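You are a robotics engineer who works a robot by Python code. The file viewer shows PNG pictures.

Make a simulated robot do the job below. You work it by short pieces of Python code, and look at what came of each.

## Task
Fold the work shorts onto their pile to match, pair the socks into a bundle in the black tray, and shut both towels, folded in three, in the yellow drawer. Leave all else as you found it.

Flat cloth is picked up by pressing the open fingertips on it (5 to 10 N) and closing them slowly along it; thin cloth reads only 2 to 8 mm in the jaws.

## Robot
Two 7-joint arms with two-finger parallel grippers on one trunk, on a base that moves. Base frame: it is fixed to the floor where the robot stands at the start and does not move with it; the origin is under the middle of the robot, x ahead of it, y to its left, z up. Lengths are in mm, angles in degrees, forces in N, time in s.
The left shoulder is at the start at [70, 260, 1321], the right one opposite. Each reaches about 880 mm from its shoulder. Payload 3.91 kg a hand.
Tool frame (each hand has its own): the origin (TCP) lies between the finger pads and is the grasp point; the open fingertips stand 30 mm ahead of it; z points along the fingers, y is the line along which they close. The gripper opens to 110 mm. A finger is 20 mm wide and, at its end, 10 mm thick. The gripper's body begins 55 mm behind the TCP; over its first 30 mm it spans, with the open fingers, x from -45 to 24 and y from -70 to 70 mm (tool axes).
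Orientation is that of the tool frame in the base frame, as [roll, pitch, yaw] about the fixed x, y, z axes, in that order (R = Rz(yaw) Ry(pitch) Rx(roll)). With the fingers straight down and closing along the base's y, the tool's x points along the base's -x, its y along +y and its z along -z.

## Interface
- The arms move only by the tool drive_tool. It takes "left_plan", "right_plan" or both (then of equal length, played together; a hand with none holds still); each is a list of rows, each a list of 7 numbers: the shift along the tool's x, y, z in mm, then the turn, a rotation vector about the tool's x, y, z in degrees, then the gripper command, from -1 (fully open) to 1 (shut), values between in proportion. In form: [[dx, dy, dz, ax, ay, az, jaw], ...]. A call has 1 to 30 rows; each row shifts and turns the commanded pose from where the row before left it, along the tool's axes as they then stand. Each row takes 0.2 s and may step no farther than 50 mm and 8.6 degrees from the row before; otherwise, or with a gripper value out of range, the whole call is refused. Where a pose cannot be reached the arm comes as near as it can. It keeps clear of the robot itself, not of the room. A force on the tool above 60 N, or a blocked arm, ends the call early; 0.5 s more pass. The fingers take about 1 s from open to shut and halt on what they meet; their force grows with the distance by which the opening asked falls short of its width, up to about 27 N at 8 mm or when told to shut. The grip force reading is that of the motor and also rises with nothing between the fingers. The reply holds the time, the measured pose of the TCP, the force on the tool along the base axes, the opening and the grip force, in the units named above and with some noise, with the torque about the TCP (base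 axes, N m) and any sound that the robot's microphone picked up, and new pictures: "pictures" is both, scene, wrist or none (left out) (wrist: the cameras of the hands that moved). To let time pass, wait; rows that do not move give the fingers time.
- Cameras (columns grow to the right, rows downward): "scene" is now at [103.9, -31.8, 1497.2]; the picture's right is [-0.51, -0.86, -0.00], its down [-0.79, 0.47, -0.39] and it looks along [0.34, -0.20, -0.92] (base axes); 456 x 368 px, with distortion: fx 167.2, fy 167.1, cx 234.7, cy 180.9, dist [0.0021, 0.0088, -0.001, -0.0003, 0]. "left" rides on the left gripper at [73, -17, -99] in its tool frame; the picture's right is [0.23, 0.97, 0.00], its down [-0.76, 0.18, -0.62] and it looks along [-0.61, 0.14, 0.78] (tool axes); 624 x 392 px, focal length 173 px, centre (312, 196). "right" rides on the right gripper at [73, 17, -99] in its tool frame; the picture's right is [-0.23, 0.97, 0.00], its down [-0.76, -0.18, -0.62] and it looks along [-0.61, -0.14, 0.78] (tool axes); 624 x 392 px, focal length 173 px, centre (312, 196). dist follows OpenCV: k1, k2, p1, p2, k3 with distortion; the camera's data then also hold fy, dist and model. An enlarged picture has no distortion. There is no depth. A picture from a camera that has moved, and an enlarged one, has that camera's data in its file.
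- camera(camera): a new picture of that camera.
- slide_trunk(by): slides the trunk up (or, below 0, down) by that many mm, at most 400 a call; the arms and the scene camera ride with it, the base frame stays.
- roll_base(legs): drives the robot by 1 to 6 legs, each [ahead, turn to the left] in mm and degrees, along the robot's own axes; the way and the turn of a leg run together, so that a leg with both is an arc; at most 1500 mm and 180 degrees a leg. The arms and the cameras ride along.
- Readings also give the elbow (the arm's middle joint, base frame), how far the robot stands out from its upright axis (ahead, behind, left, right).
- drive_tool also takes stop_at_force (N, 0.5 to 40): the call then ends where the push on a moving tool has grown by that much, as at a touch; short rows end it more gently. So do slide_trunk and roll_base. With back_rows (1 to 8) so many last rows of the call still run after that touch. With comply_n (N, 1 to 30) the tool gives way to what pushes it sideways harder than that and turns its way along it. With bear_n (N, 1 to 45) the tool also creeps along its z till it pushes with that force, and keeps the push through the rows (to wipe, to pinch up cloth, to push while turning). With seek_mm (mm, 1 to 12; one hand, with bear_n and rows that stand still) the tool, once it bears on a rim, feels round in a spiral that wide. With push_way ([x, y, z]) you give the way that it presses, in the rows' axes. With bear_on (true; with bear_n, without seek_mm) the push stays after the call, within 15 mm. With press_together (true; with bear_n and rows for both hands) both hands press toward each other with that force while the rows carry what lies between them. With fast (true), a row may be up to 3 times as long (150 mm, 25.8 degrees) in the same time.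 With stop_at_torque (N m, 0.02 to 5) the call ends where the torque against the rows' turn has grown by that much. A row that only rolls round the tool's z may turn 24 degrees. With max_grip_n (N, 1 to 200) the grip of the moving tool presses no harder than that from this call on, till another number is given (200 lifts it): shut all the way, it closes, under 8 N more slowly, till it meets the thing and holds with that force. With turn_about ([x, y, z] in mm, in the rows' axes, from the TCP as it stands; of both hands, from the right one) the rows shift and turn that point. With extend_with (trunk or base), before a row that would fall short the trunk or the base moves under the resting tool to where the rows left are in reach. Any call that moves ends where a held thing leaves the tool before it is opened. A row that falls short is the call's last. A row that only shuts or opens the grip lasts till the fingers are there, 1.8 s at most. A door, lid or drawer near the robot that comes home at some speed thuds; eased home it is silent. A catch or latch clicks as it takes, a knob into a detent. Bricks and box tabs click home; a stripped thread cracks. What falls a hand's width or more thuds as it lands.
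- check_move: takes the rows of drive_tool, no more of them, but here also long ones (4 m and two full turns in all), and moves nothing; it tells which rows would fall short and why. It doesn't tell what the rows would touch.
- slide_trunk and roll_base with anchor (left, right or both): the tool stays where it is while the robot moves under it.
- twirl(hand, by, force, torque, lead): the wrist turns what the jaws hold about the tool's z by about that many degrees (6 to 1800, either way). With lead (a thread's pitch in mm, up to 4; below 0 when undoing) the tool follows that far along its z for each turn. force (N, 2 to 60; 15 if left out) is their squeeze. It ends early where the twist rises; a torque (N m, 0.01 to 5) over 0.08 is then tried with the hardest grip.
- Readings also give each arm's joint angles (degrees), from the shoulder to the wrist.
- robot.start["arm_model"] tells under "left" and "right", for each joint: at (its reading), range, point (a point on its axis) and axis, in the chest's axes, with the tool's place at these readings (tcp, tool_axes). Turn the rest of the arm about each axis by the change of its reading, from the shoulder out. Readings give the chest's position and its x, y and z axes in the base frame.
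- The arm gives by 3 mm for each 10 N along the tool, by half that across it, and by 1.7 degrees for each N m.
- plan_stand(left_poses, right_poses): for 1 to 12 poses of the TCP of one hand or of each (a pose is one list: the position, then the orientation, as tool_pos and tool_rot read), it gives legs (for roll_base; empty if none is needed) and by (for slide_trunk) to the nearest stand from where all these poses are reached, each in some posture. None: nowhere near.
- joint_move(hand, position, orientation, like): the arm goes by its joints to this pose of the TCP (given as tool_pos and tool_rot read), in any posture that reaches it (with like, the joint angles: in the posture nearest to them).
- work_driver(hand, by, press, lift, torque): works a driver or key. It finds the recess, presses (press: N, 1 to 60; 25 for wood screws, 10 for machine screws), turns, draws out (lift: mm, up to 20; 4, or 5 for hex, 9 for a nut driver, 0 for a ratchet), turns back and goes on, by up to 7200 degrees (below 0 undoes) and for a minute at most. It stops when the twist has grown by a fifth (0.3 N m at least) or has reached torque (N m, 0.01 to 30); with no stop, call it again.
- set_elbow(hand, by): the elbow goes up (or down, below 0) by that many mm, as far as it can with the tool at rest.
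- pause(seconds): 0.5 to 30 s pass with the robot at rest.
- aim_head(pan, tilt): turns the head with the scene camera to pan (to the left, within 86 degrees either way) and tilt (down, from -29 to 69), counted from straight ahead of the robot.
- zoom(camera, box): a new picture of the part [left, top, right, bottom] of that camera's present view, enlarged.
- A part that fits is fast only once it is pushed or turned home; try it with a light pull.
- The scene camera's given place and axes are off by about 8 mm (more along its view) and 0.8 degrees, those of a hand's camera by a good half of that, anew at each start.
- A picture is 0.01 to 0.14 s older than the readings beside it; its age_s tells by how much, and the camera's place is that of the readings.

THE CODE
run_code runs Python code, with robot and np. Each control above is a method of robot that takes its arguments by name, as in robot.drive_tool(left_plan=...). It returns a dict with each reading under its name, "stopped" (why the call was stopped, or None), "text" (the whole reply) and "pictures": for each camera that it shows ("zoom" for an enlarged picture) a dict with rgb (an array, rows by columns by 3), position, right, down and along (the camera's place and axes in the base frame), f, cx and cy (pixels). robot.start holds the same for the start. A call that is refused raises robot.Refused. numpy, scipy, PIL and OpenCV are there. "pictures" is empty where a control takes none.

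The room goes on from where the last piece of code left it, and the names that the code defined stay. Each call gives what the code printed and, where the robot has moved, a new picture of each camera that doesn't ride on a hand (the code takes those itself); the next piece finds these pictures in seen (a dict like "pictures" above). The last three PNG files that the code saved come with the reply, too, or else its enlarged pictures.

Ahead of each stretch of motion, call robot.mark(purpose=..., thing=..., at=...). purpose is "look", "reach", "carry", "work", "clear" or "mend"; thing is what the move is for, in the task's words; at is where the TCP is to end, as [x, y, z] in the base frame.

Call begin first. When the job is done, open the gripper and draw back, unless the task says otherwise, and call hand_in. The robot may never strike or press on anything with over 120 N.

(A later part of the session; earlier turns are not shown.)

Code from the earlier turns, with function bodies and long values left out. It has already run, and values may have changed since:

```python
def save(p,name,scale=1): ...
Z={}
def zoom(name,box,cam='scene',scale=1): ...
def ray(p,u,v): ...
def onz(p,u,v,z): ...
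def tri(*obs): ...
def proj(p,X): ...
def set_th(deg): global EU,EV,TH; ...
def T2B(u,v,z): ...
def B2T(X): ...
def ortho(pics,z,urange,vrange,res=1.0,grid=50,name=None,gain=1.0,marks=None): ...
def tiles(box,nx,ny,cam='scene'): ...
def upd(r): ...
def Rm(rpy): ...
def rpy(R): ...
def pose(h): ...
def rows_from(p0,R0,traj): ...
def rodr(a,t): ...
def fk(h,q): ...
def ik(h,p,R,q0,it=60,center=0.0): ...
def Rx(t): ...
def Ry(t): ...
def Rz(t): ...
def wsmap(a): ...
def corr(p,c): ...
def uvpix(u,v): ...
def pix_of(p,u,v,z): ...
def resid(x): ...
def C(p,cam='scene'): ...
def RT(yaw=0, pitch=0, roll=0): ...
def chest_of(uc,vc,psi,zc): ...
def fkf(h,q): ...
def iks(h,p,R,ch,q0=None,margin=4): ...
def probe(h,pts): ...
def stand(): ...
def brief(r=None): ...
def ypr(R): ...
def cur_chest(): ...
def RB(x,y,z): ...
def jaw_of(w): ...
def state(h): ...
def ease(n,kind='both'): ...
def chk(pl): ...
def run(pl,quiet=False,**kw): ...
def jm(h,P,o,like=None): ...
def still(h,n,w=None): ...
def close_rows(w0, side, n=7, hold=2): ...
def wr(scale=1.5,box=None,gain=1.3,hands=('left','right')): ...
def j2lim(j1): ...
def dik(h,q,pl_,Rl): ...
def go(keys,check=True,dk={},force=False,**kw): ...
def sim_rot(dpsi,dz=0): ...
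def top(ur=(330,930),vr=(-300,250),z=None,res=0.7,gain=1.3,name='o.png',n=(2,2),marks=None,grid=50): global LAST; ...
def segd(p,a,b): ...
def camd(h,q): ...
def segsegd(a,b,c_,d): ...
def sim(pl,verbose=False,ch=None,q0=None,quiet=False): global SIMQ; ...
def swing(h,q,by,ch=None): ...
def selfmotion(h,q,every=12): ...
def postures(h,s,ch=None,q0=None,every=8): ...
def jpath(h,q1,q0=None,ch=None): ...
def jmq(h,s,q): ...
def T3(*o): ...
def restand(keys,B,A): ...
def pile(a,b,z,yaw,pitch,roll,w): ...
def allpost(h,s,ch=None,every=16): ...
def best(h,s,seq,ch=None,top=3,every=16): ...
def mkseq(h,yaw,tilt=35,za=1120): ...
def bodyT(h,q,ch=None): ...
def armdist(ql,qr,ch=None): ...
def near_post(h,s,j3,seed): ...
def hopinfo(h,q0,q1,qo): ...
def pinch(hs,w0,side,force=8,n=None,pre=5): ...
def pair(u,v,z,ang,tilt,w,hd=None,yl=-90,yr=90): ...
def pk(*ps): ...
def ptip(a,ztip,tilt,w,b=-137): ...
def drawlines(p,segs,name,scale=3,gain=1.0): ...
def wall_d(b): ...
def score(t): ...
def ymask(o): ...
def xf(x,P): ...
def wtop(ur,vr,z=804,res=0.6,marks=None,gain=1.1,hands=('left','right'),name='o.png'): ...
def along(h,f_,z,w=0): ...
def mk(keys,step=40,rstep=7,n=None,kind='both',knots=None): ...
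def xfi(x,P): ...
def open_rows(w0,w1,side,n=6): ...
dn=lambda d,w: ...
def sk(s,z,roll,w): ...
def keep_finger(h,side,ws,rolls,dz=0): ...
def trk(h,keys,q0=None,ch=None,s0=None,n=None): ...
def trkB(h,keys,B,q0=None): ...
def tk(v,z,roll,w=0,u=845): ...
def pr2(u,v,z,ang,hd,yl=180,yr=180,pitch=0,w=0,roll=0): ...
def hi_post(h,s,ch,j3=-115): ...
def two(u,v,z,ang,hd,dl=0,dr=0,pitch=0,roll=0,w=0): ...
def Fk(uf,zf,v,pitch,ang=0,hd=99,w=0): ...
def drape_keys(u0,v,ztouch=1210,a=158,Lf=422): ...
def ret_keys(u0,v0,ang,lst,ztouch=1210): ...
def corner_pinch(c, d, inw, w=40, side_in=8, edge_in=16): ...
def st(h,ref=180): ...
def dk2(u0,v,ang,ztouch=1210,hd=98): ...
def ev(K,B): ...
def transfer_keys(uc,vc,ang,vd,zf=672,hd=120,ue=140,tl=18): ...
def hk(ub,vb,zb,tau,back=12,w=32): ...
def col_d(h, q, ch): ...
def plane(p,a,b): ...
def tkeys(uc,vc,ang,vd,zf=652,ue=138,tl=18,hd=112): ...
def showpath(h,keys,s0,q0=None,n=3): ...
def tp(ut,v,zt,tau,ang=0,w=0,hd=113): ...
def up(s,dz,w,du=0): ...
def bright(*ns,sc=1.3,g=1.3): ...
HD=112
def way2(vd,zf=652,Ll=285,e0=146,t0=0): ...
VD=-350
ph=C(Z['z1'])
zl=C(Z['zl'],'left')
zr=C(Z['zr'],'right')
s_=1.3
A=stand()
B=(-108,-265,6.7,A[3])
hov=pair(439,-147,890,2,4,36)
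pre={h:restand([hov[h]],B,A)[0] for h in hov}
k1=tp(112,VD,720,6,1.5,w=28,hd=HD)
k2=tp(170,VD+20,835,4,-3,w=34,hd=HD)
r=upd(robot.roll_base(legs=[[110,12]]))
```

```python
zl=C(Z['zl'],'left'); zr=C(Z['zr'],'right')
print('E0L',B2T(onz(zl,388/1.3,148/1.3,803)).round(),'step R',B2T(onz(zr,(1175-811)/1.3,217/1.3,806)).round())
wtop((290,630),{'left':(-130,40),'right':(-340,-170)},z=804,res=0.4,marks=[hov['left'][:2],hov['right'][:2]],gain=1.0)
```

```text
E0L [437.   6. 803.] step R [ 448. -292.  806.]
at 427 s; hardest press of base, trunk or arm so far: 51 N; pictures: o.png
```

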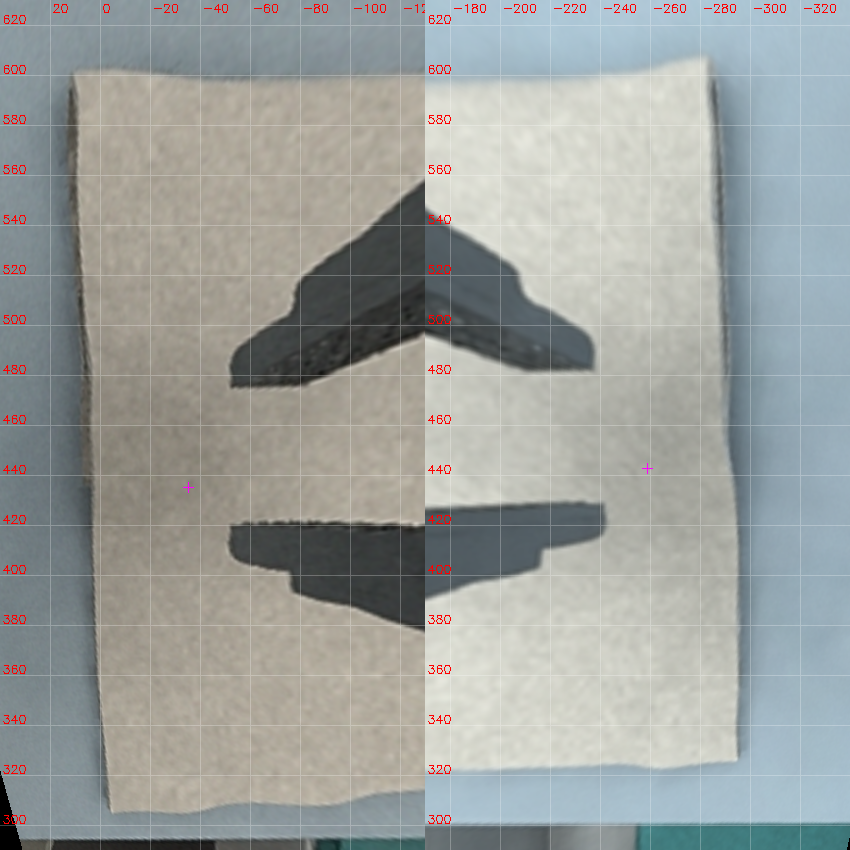

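```python
G=tp(438,-145,811,4,2.6,w=37,hd=HD)
r=go(pk(G),step=20)
if r and not r.get('stopped'):
    pl={h+'_plan':still(h,5,37)+close_rows(37,sd,7,hold=1) for h,sd in (('left',1),('right',-1))}
    r=run(pl,bear_n=8.5)
a=zoom('zl',[230,80,400,200],cam='left',scale=1.1); b=zoom('zr',[230,80,400,200],cam='right',scale=1.1); bright('zl','zr',g=1.0)
```

```text
3 rows: every row is in reach
  sim left chest margin 36.6 cam 183 err 0 qmin [78, 15, -115, 73, -61, -6, 56] qmax [82, 16, -114, 77, -58, -5, 58] elbow zmin 1225 vmin 117
  sim right chest margin 23.7 cam 184 err 0 qmin [76, 2, -112, 67, -66, -8, 71] qmax [80, 4, -110, 72, -63, -7, 74] elbow zmin 1211 vmin -464
  arm-arm axis distance 224
t 428.1 stand (np.float64(-109.1), np.float64(-260.8), np.float64(6.7), 1311.4)
  left T [432.  -32.6 839.5] ypr [-87.5   0.1   4. ] F [-0.4, -0.5, 0.6] w 35.4 g 0.1 q [78, 15, -114, 73, -58, -7, 55] elb [ 280.  119. 1222.]
  right T [ 442.3 -256.2  840.4] ypr [92.5  0.1 -3.8] F [0.4, 0.1, 0.2] w 35.4 g 0.1 q [76, 2, -111, 67, -63, -8, 70] elb [ 352. -454. 1209.]
t 431.0 stand (np.float64(-109.1), np.float64(-260.8), np.float64(6.7), 1311.4)
  left T [448.  -32.1 835.4] ypr [-87.3  -0.    4. ] F [-1.8, -0.6, 7.3] w 7.2 g 9.1 q [77, 13, -114, 67, -58, -4, 52] elb [ 283.  105. 1217.]
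  right T [ 458.2 -255.2  835.1] ypr [92.5  0.3 -4.2] F [-2.3, -0.4, 8.6] w 7.2 g 9.6 q [76, 1, -112, 61, -62, -6, 66] elb [ 349. -444. 1205.]
at 431 s; hardest press of base, trunk or arm so far: 51 N; pictures: scene, zl.png, zr.png, w.png
```

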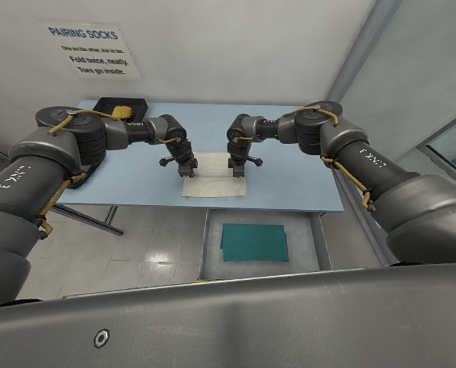

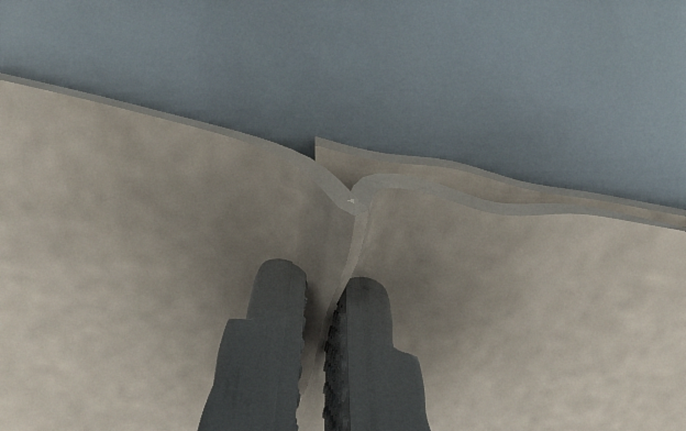

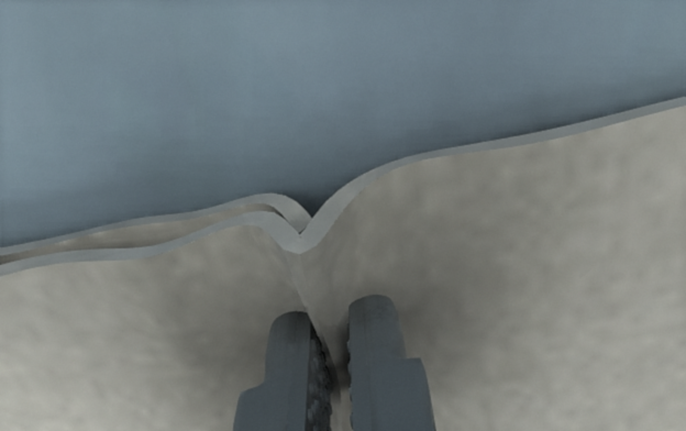

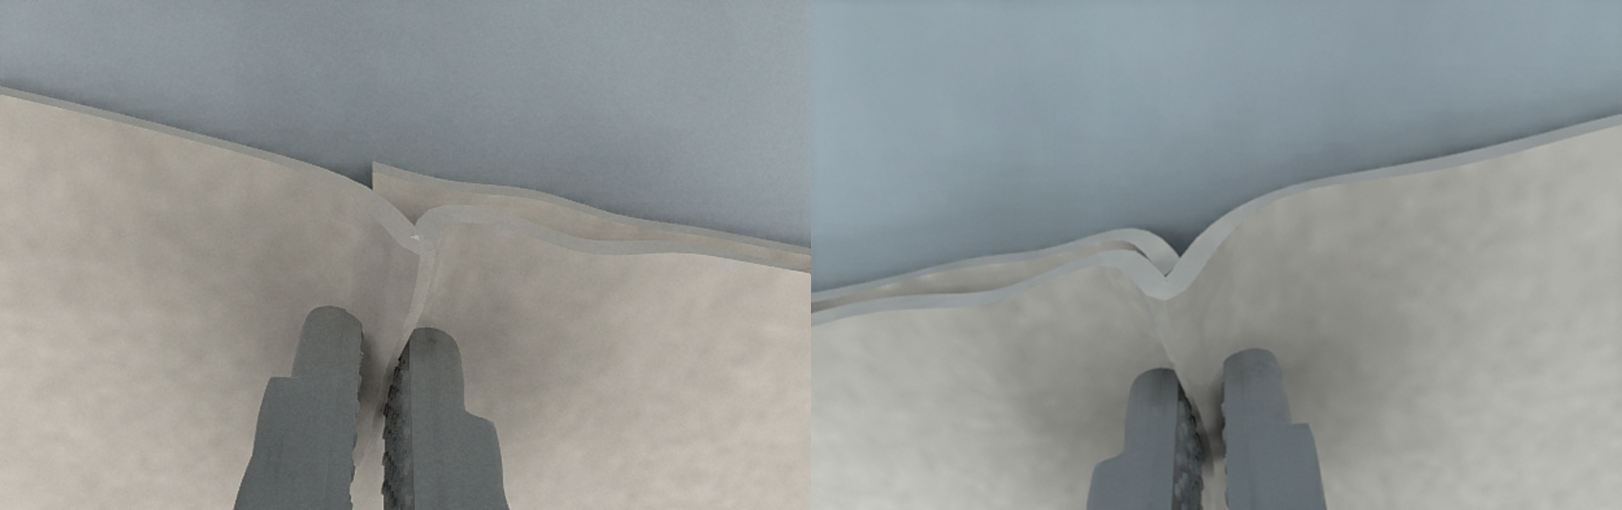

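```python
robot.mark(purpose='carry',thing='white towel',at=T2B(120,-462,712).tolist())
r=go(pk(tp(455,-143.6,842,4,2.6,hd=111.8)),step=14)
a=zoom('zl',[230,80,400,200],cam='left',scale=1.1); b=zoom('zr',[230,80,400,200],cam='right',scale=1.1); bright('zl','zr',g=1.0)
```

```text
3 rows: every row is in reach
  sim left chest margin 35.3 cam 184 err 0 qmin [79, 13, -114, 69, -61, -4, 53] qmax [81, 15, -113, 72, -59, -4, 55] elbow zmin 1226 vmin 109
  sim right chest margin 23.0 cam 184 err 0 qmin [77, 1, -111, 63, -66, -6, 67] qmax [79, 2, -110, 66, -63, -6, 69] elbow zmin 1214 vmin -453
  arm-arm axis distance 223
t 432.0 stand (np.float64(-109.1), np.float64(-260.8), np.float64(6.7), 1311.3)
  left T [449.3 -30.9 868.1] ypr [-87.3   0.    3.9] F [-0.5, -0.6, 0.1] w 6.3 g 6.9 q [81, 15, -112, 72, -61, -4, 55] elb [ 285.  118. 1239.]
  right T [ 459.9 -255.8  868.2] ypr [92.5 -0.2 -3.7] F [0.2, 0.1, -0.2] w 5.7 g 5.3 q [79, 2, -110, 66, -66, -6, 69] elb [ 356. -452. 1227.]
at 432 s; hardest press of base, trunk or arm so far: 51 N; pictures: scene, zl.png, zr.png, w.png
```

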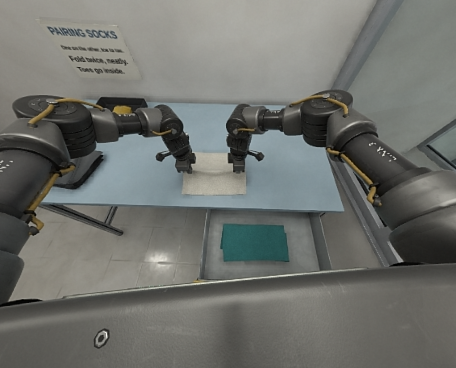

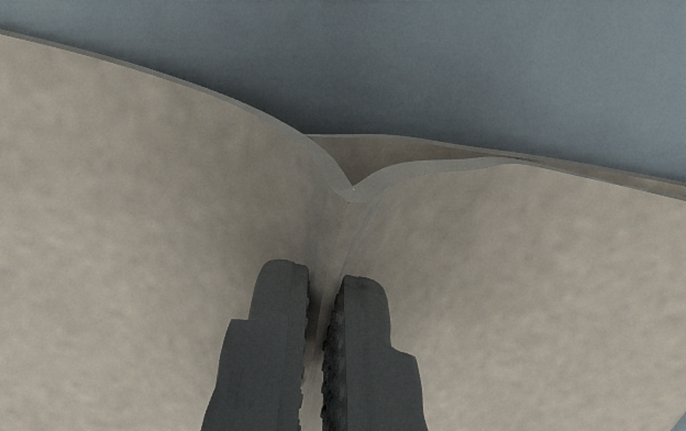

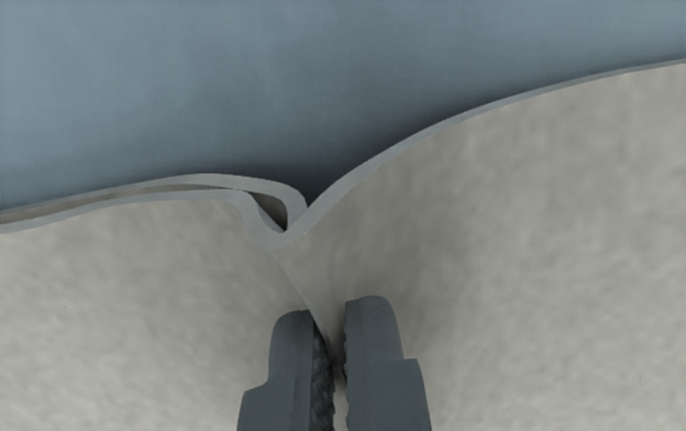

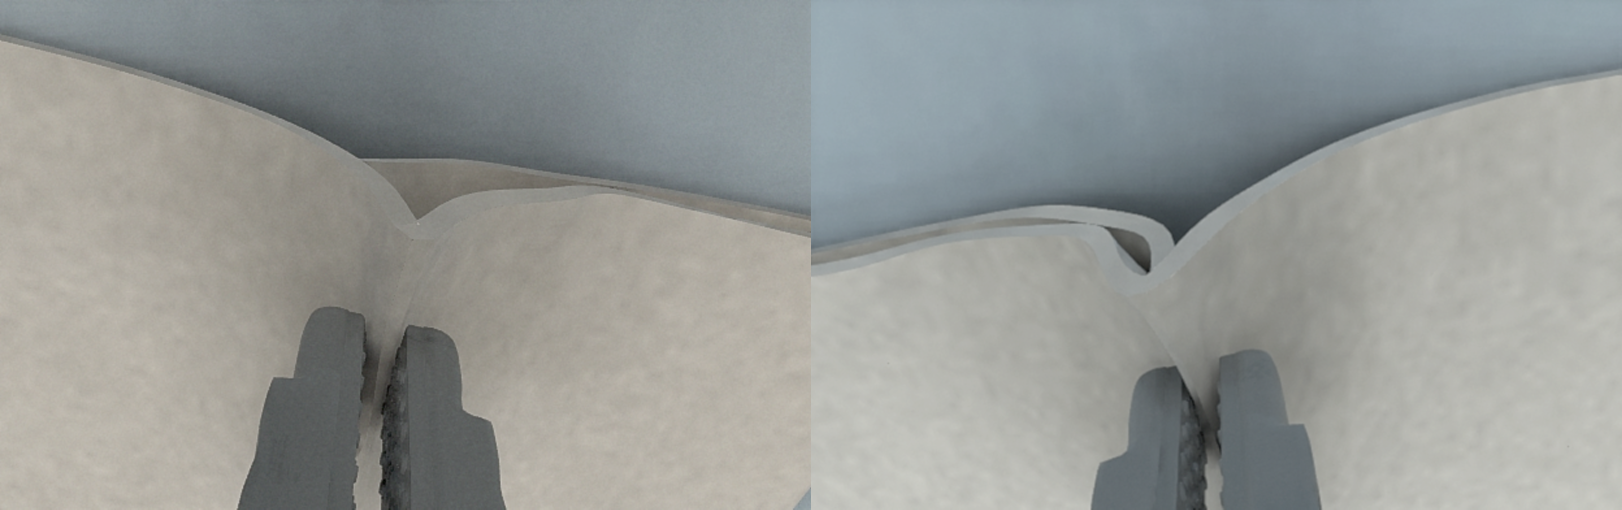

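```python
zl=C(Z['zl'],'left'); zr=C(Z['zr'],'right')
for P in [(437,6,803),(470,7,803),(520,9,803),(437,6,820),(445,6,830)]:
    print(P,(proj(zl,T2B(*P))[0]*1.3).round())
def onv(p,x,y,v):
    o,d=ray(p,x,y); return B2T(o+d*((v-o@EV)/(d@EV))).round()
for x,y in [(368,158),(450,158),(540,175),(620,190),(700,205),(805,220)]: print('under L',onv(zl,x/1.3,y/1.3,6))
for x,y in [(418,228),(480,198),(560,192),(700,212),(805,232)]: print('top L',onv(zl,x/1.3,y/1.3,3))
for x,y in [(1160,270),(1160,228),(1100,212),(1030,210),(900,240),(815,255)]: print('under R',onv(zr,(x-811)/1.3,y/1.3,-292))
p=zoom('z1',[170,135,265,212],scale=2)
```

```text
(437, 6, 803) [[345. 112.]]
(470, 7, 803) [[498. 151.]]
(520, 9, 803) [[706. 201.]]
(437, 6, 820) [[347. 134.]]
(445, 6, 830) [[392. 161.]]
under L [440.   6. 832.]
under L [458.   6. 816.]
under L [479.   6. 809.]
under L [500.   6. 802.]
under L [525.   6. 793.]
under L [566.   6. 774.]
top L [449.   3. 853.]
top L [463.   3. 827.]
top L [486.   3. 805.]
top L [530.   3. 786.]
top L [569.   3. 773.]
under R [ 462. -292.  855.]
under R [ 464. -292.  836.]
under R [ 478. -292.  821.]
under R [ 495. -292.  811.]
under R [ 522. -292.  816.]
under R [ 542. -292.  815.]
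at 432 s; hardest press of base, trunk or arm so far: 51 N; pictures: z1.png
```

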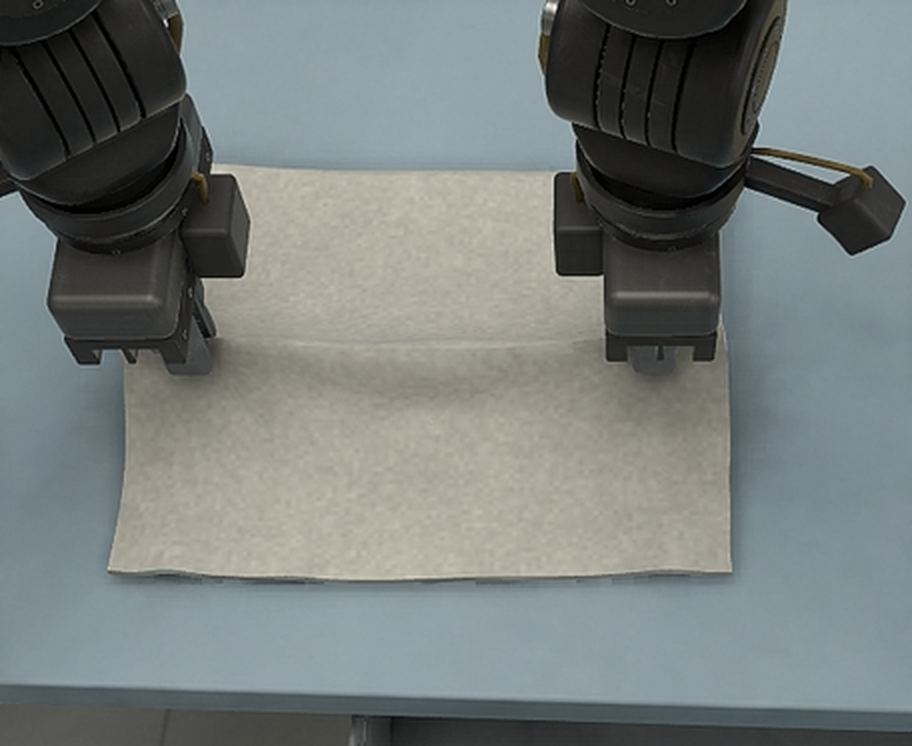

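```python
r=run({h+'_plan':[[0,0,0,0,0,0,1.0]] for h in ('left','right')},max_grip_n=24)
a=zoom('zl',[230,80,400,200],cam='left',scale=1.1); b=zoom('zr',[230,80,400,200],cam='right',scale=1.1); bright('zl','zr',g=1.0)
```

```text
* left_mean force [-0.33, -0.49, -0.06]
  * right_mean force [0.09, 0.14, -0.21]
t 432.9 stand (np.float64(-109.1), np.float64(-260.8), np.float64(6.7), 1311.4)
  left T [449.2 -31.  868.4] ypr [-87.5  -0.    3.9] F [-0.5, -0.7, 0.1] w 5.1 g 22.0 q [81, 15, -112, 72, -61, -4, 54] elb [ 285.  118. 1239.]
  right T [ 459.4 -255.5  868.1] ypr [92.5 -0.2 -3.7] F [0.1, 0.2, -0.3] w 4.5 g 24.6 q [79, 2, -110, 66, -66, -6, 69] elb [ 355. -452. 1227.]
at 433 s; hardest press of base, trunk or arm so far: 51 N; pictures: scene, zl.png, zr.png, w.png
```

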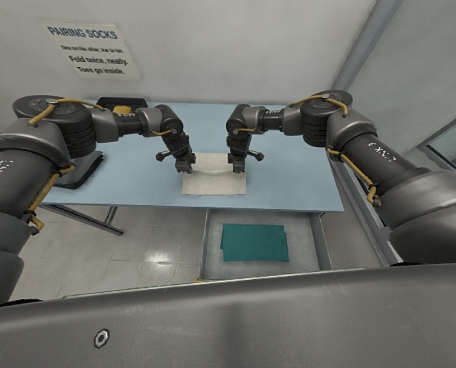

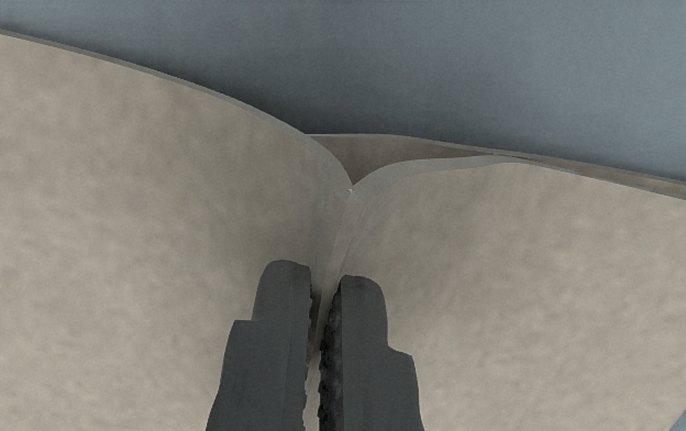

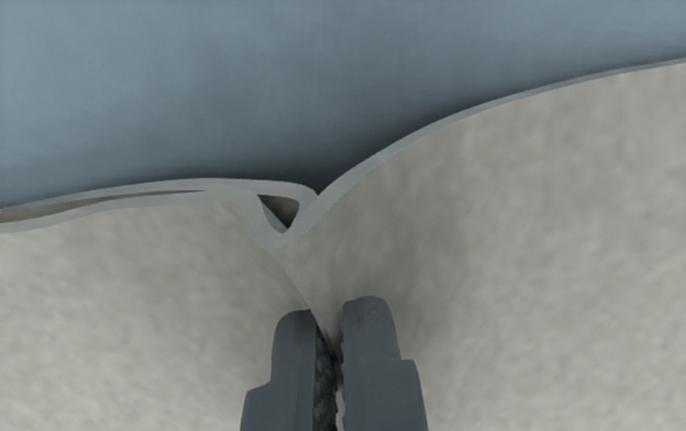

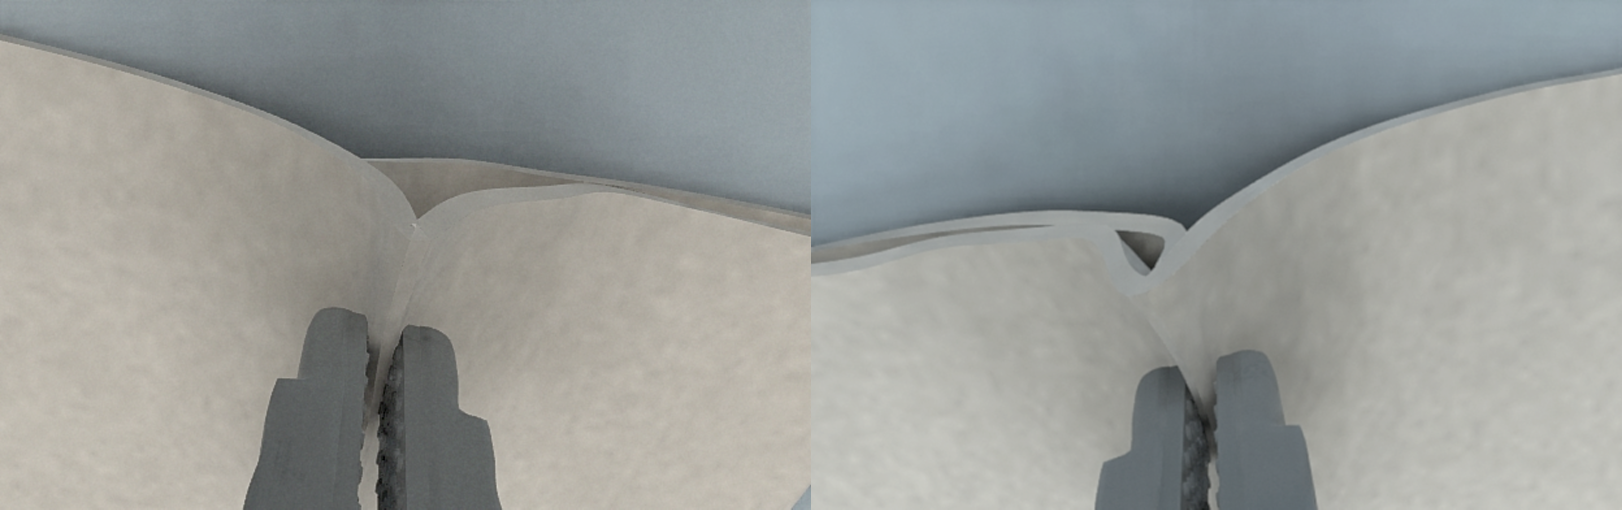

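```python
r=go(pk(tp(452,-143.6,900,4,2.6,hd=112),tp(430,-150,980,6,6,hd=112.5)),step=20)
a=zoom('zl',[230,60,400,200],cam='left',scale=1.1); b=zoom('zr',[230,60,400,200],cam='right',scale=1.1); bright('zl','zr',g=1.0)
p=zoom('z1',[165,115,275,205],scale=2)
```

```text
9 rows: every row is in reach
  sim left chest margin 37.0 cam 183 err 0 qmin [81, 15, -112, 73, -75, -4, 55] qmax [94, 21, -105, 96, -62, -3, 74] elbow zmin 1244 vmin 119
  sim right chest margin 24.5 cam 181 err 0 qmin [79, 3, -109, 67, -78, -6, 70] qmax [92, 8, -101, 88, -67, -4, 81] elbow zmin 1231 vmin -491
  arm-arm axis distance 223
t 435.1 stand (np.float64(-109.1), np.float64(-260.8), np.float64(6.7), 1311.7)
  left T [ 415.   -37.9 1009.6] ypr [-84.2   0.1   6.1] F [-0.4, -0.6, 0.1] w 4.8 g 22.3 q [97, 21, -109, 97, -71, -2, 75] elb [ 278.  154. 1343.]
  right T [ 439.4 -261.1 1009.8] ypr [96.1  0.  -5.8] F [0.2, 0.2, -0.5] w 4.5 g 24.1 q [97, 7, -111, 90, -70, 2, 83] elb [ 367. -482. 1350.]
at 437 s; hardest press of base, trunk or arm so far: 51 N; pictures: scene, zr.png, w.png, z1.png
```

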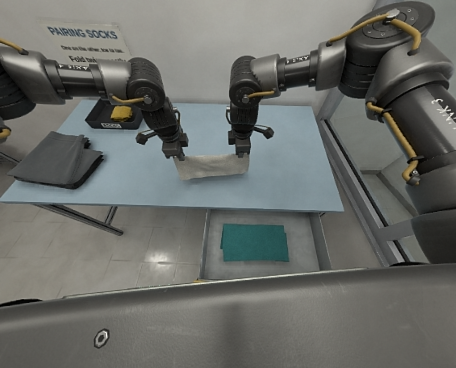

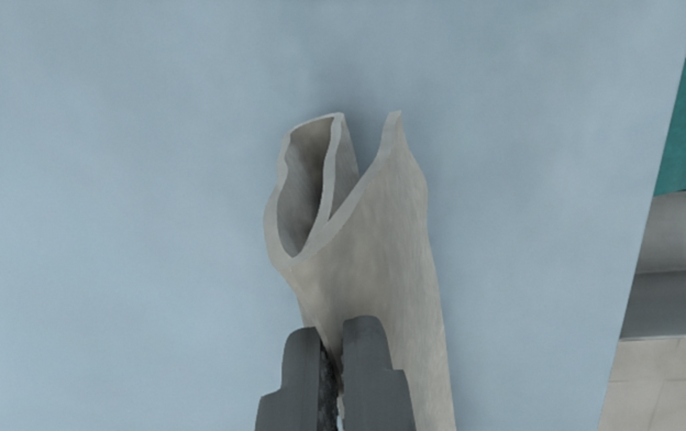

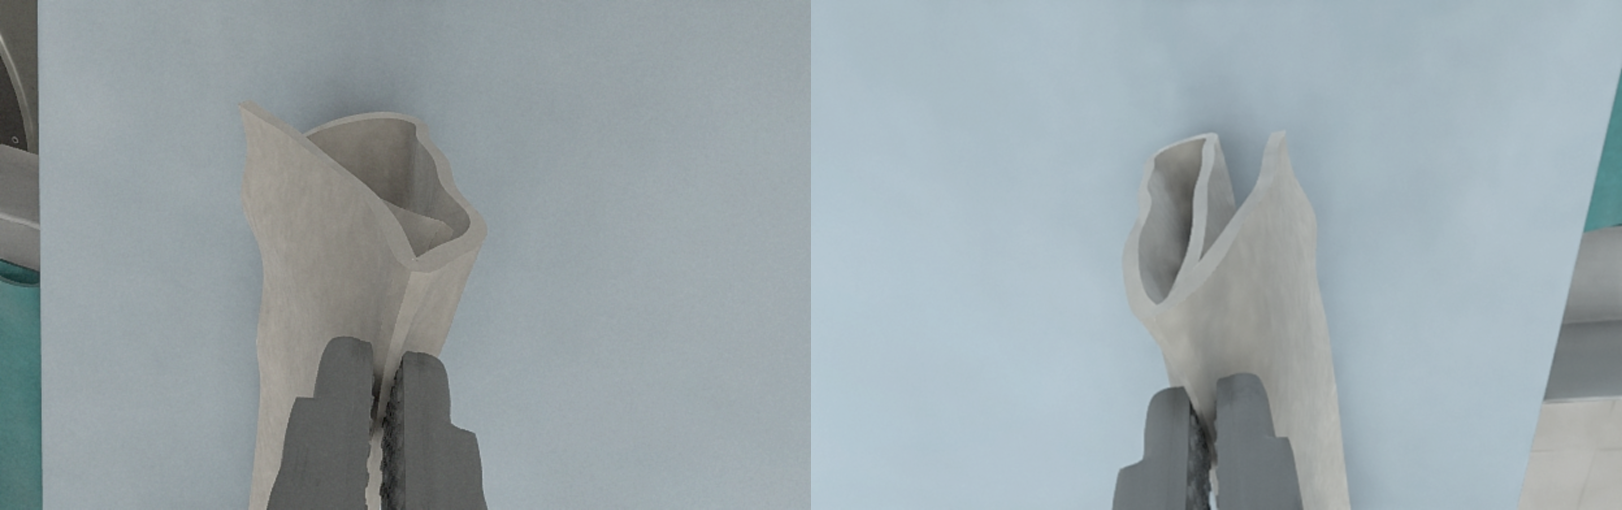

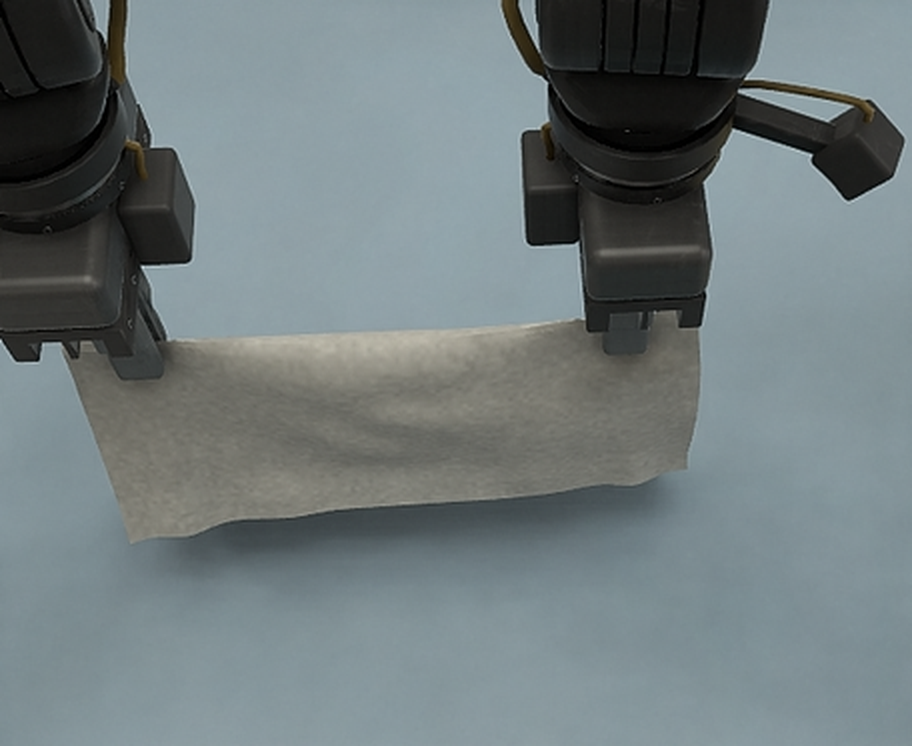

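```python
ph=C(Z['z1']); zl=C(Z['zl'],'left'); zr=C(Z['zr'],'right')
print('flapL',T3((ph,130/2,543/2),(zl,243/1.3,103/1.3)),'flapR',T3((ph,687/2,469/2),(zr,(1281-811)/1.3,132/1.3)))
robot.mark(purpose='carry',thing='white towel',at=T2B(232,-460,710).tolist())
r=upd(robot.roll_base(legs=[[-115,-12]])); brief(r)
VD=-349; HW=112.5
KA=[tp(250,-318,978,4,-2.5,hd=HW),tp(140,VD+3,915,0,0,hd=HW),tp(72,VD,842,-2,0,hd=HW)]
KB=[tp(88,VD,815,-2,0,hd=HW),tp(118,VD,795,0,0,hd=HW),tp(170,VD,748,5,0,hd=HW),tp(217,VD,704,10,0,hd=HW),tp(238,VD,683,12,0,hd=HW)]
pl=mk(pk(*KA,*KB),step=30); a=chk(pl); b=sim(pl)
if a and b and not r.get('stopped'):
    r=go(pk(*KA),step=22,rstep=4)
a=zoom('zl',[230,60,400,200],cam='left',scale=1.1); b=zoom('zr',[230,60,400,200],cam='right',scale=1.1); bright('zl','zr',g=1.1)
p=zoom('z1',[175,160,305,275],scale=2)
```

```text
flapL (array([376.3, -12.1, 874.1]), [5.2, 5.2]) flapR (array([ 424.9, -303.5,  890.4]), [0.4, 0.4])
t 438.7 stand (np.float64(-223.9), np.float64(-267.7), np.float64(-5.0), 1311.6)
  left T [ 336.8 -153.2 1008. ] ypr [-95.8   0.1   5.9] F [-0.5, -0.6, 0.3] w 4.5 g 21.1 q [96, 21, -109, 97, -71, -2, 75] elb [ 239.   63. 1343.]
  right T [ 314.4 -376.9 1008.5] ypr [84.5 -0.1 -5.7] F [0.5, 0.3, -0.5] w 4.5 g 24.1 q [97, 7, -111, 90, -70, 2, 83] elb [ 197. -578. 1350.]
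21 rows: every row is in reach
  sim left chest margin 21.2 cam 181 err 0 qmin [63, 1, -125, 75, -76, -30, 77] qmax [96, 20, -106, 121, -47, -2, 124] elbow zmin 1126 vmin -66
  sim right chest margin 30.2 cam 175 err 0 qmin [64, 8, -123, 80, -70, -30, 56] qmax [98, 22, -111, 129, -39, 1, 101] elbow zmin 1133 vmin -672
  arm-arm axis distance 204
17 rows: every row is in reach
  sim left chest margin 21.9 cam 184 err 0 qmin [75, 1, -115, 98, -76, -24, 77] qmax [96, 20, -106, 121, -71, -2, 123] elbow zmin 1201 vmin -66
  sim right chest margin 29.9 cam 184 err 0 qmin [78, 8, -121, 91, -70, -28, 84] qmax [98, 22, -111, 128, -67, 1, 99] elbow zmin 1223 vmin -673
  arm-arm axis distance 203
t 443.5 stand (np.float64(-223.9), np.float64(-267.7), np.float64(-5.1), 1311.7)
  left T [  71.7 -237.1  872.9] ypr [-90.1  -0.   -1.9] F [-0.4, -0.6, -0.6] w 4.5 g 20.7 q [79, -1, -120, 119, -68, -22, 123] elb [ 231.  -78. 1223.]
  right T [  71.4 -462.   872.6] ypr [90.1  0.1  1.8] F [0.3, 0.1, -0.3] w 4.5 g 23.3 q [78, 21, -120, 127, -68, -28, 99] elb [ 163. -667. 1221.]
at 444 s; hardest press of base, trunk or arm so far: 51 N; pictures: scene, zr.png, w.png, z1.png
```

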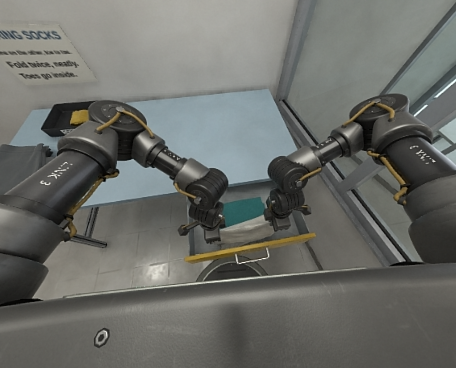

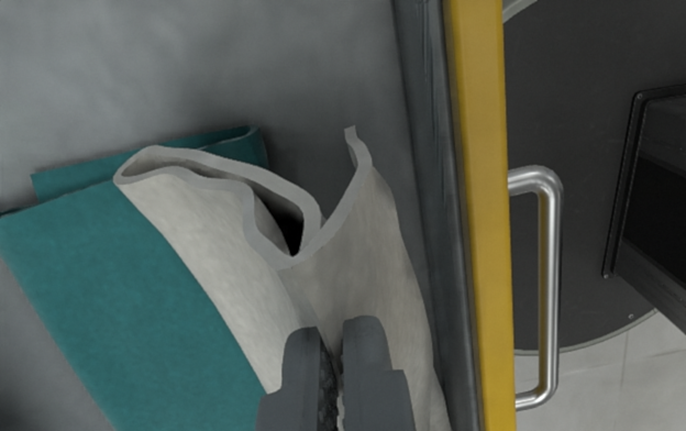

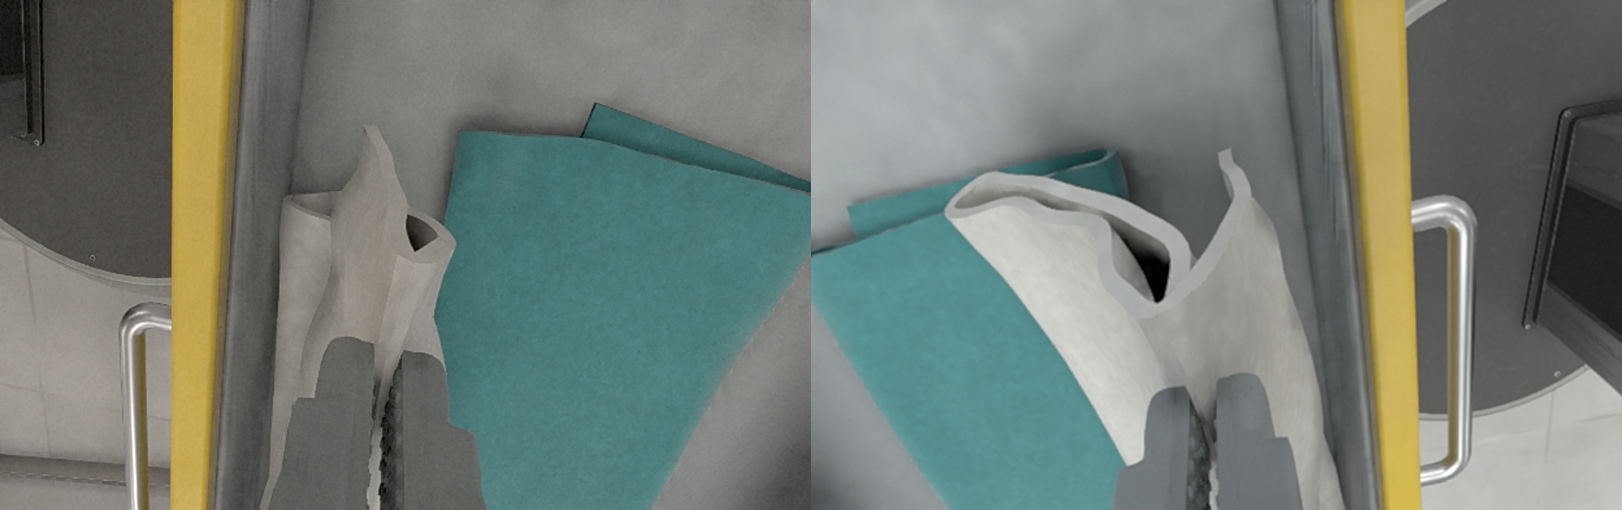

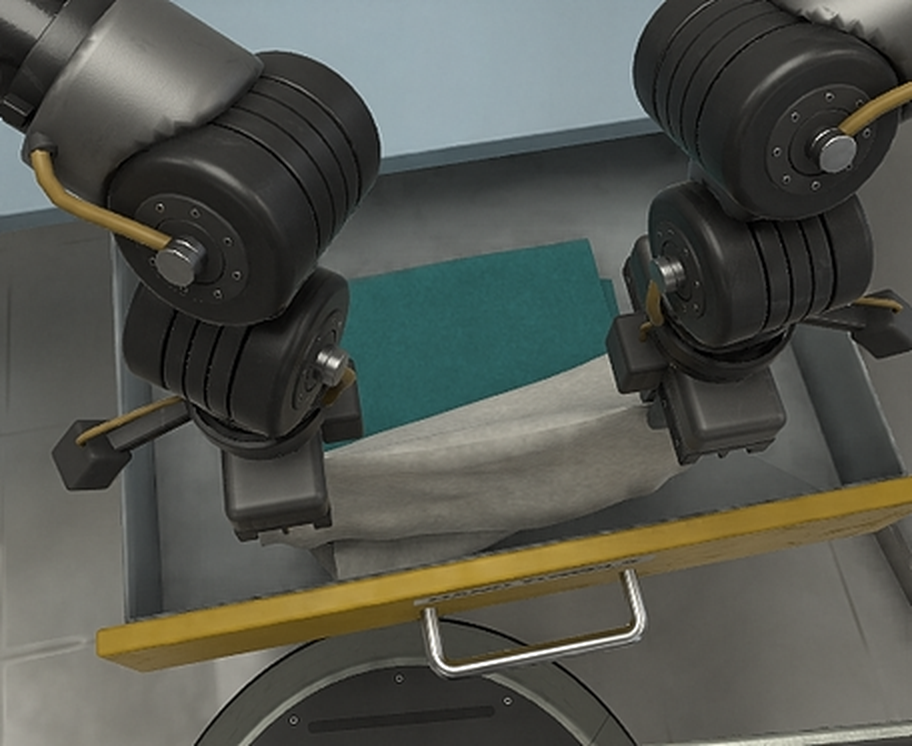

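```python
a=zoom('zl',[250,70,360,180],cam='left',scale=1.1); b=zoom('zr',[240,70,370,190],cam='right',scale=1.1); bright('zl','zr',g=1.2,sc=1.4)
p=zoom('z1',[200,205,285,262],scale=2)
```

```text
at 444 s; hardest press of base, trunk or arm so far: 51 N; pictures: zr.png, w.png, z1.png
```

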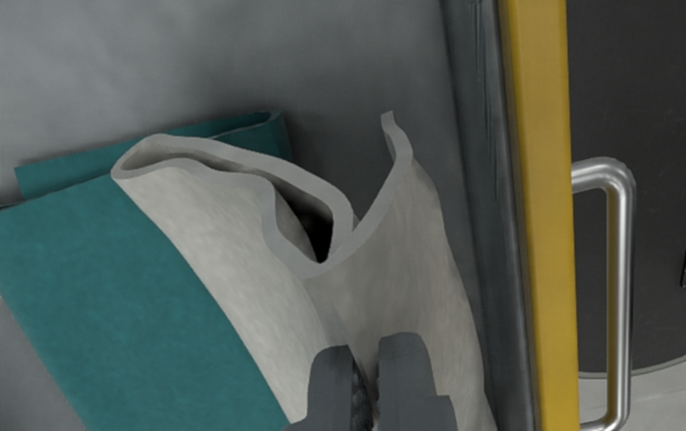

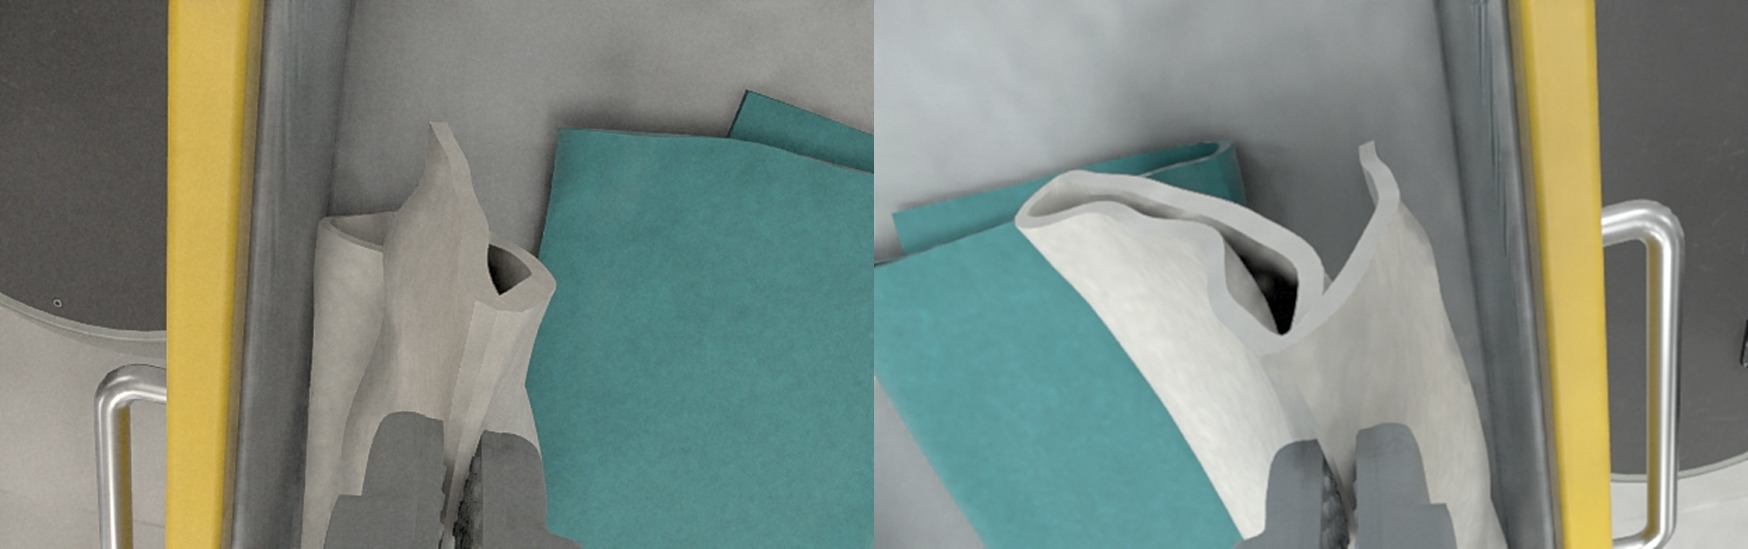

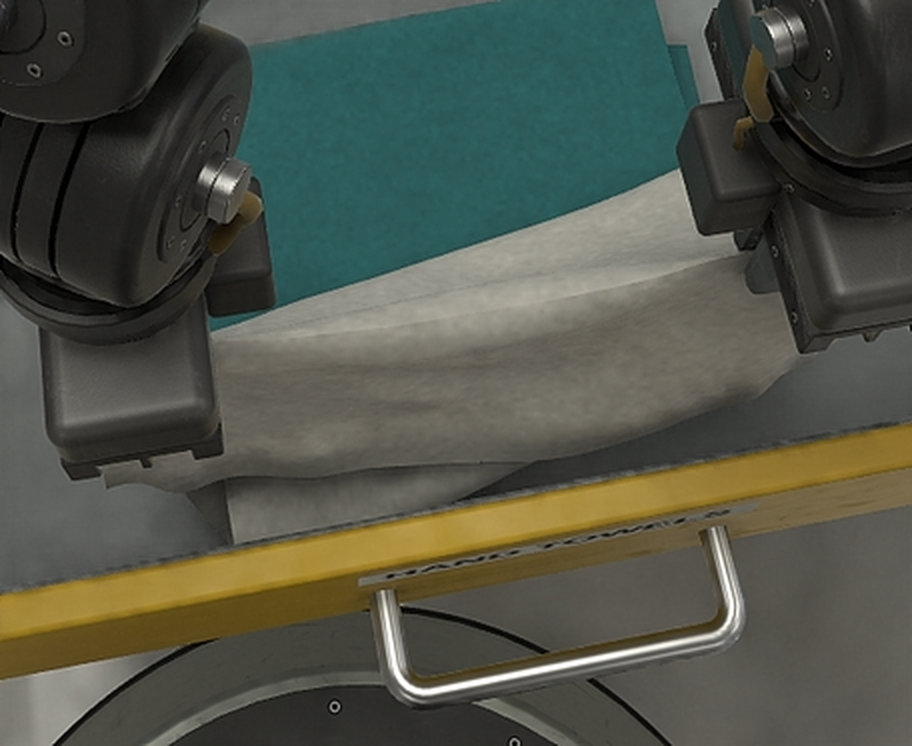

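```python
ph=C(Z['z1']); zl=C(Z['zl'],'left'); zr=C(Z['zr'],'right'); s_=1.4
for z in (657,670,690,720): print(z,'left fold',B2T(onz(zl,322/s_,222/s_,z)).round(),'right tip',B2T(onz(zr,(1016-874)/s_,218/s_,z)).round(),'head line',B2T(onz(ph,215/2,330/2,z)).round(),B2T(onz(ph,678/2,171/2,z)).round(),'head lowL',B2T(onz(ph,230/2,540/2,z)).round())
print('flapL',T3((ph,106/2,488/2),(zl,437/s_,123/s_)))
n1,c1=plane(zr,((1030-874)/s_,240/s_),((1240-874)/s_,530/s_)); n2,c2=plane(ph,(215/2,330/2),(678/2,171/2))
for v in (-300,-400,-480):
    X=np.linalg.solve(np.array([n1,n2,EV]),np.array([c1,c2,v])); print(B2T(X).round(1))
wr(scale=1.4,gain=1.3)
```

```text
657 left fold [  19. -251.  657.] right tip [ 182. -491.  657.] head line [ 126. -256.  657.] [ 163. -486.  657.] head lowL [  35. -250.  657.]
670 left fold [  20. -247.  670.] right tip [ 177. -493.  670.] head line [ 123. -256.  670.] [ 159. -483.  670.] head lowL [  33. -251.  670.]
690 left fold [  23. -242.  690.] right tip [ 169. -496.  690.] head line [ 117. -257.  690.] [ 153. -478.  690.] head lowL [  30. -252.  690.]
720 left fold [  27. -234.  720.] right tip [ 157. -500.  720.] head line [ 110. -258.  720.] [ 144. -471.  720.] head lowL [  25. -253.  720.]
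flapL (array([  54. , -204.8,  715.9]), [0.9, 0.9])
[ 128.9 -300.   672.9]
[ 131.2 -400.   724. ]
[ 133.  -480.   764.8]
at 444 s; hardest press of base, trunk or arm so far: 51 N; pictures: w.png
```

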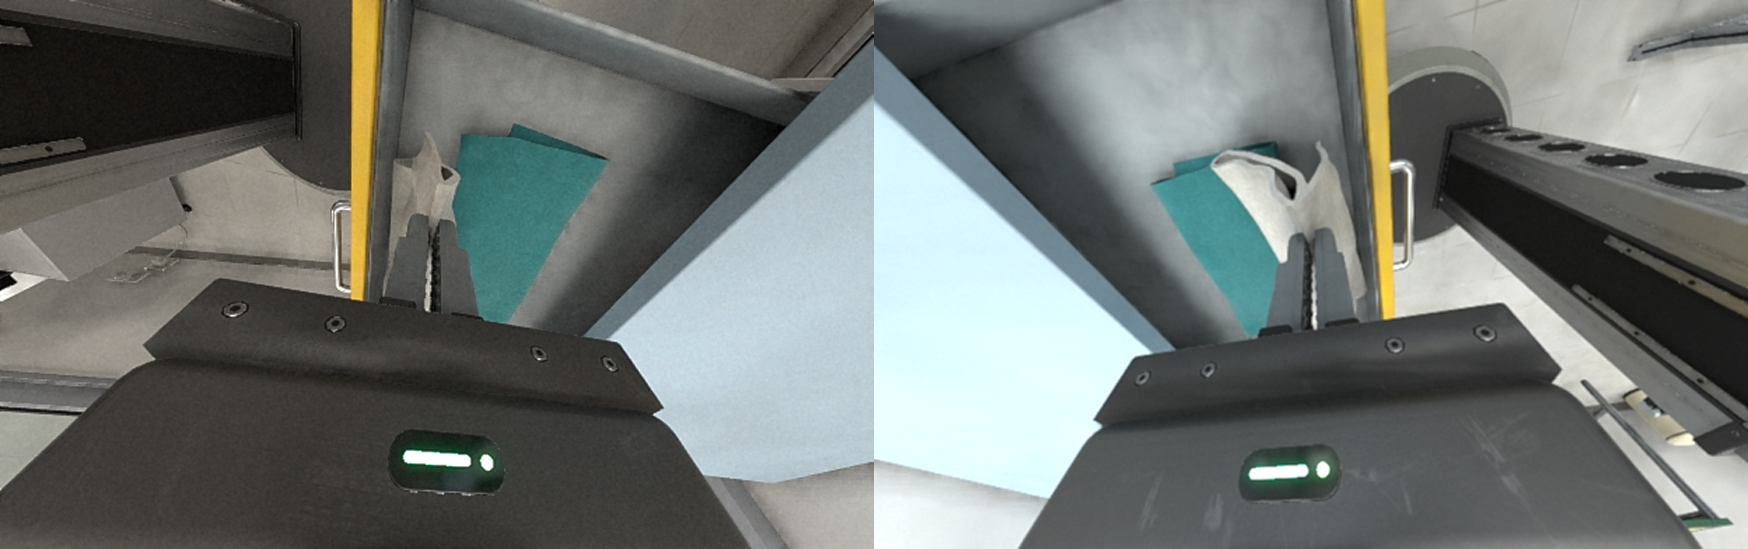

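```python
robot.mark(purpose='mend',thing='white towel',at=T2B(135,-461,1030).tolist())
r=go(pk(tp(85,VD,900,-1,0,hd=HW),tp(130,VD,1000,0,0,hd=HW)),step=24,rstep=4)
a=zoom('zl',[250,60,380,190],cam='left',scale=1.1); b=zoom('zr',[240,60,370,190],cam='right',scale=1.1); bright('zl','zr',g=1.2,sc=1.4)
p=zoom('z1',[175,150,305,265],scale=2)
```

```text
8 rows: every row is in reach
  sim left chest margin 20.7 cam 185 err 0 qmin [80, -1, -119, 120, -72, -22, 125] qmax [100, 4, -106, 129, -68, -1, 130] elbow zmin 1232 vmin -78
  sim right chest margin 42.4 cam 185 err 0 qmin [79, 20, -120, 128, -72, -27, 100] qmax [101, 23, -110, 136, -68, -3, 107] elbow zmin 1229 vmin -680
  arm-arm axis distance 202
t 446.1 stand (np.float64(-223.9), np.float64(-267.7), np.float64(-5.1), 1311.2)
  left T [ 129.5 -236.3 1029.6] ypr [-90.   -0.1  -0.2] F [-0.8, -0.7, 0.3] w 4.5 g 20.8 q [100, 4, -106, 128, -71, -1, 127] elb [ 241.  -45. 1372.]
  right T [ 130.4 -461.3 1029.9] ypr [89.9  0.1  0.3] F [0.3, 0.0, -0.5] w 4.5 g 24.3 q [104, 22, -114, 135, -67, -3, 104] elb [ 164. -674. 1388.]
at 446 s; hardest press of base, trunk or arm so far: 51 N; pictures: scene, zr.png, w.png, z1.png
```

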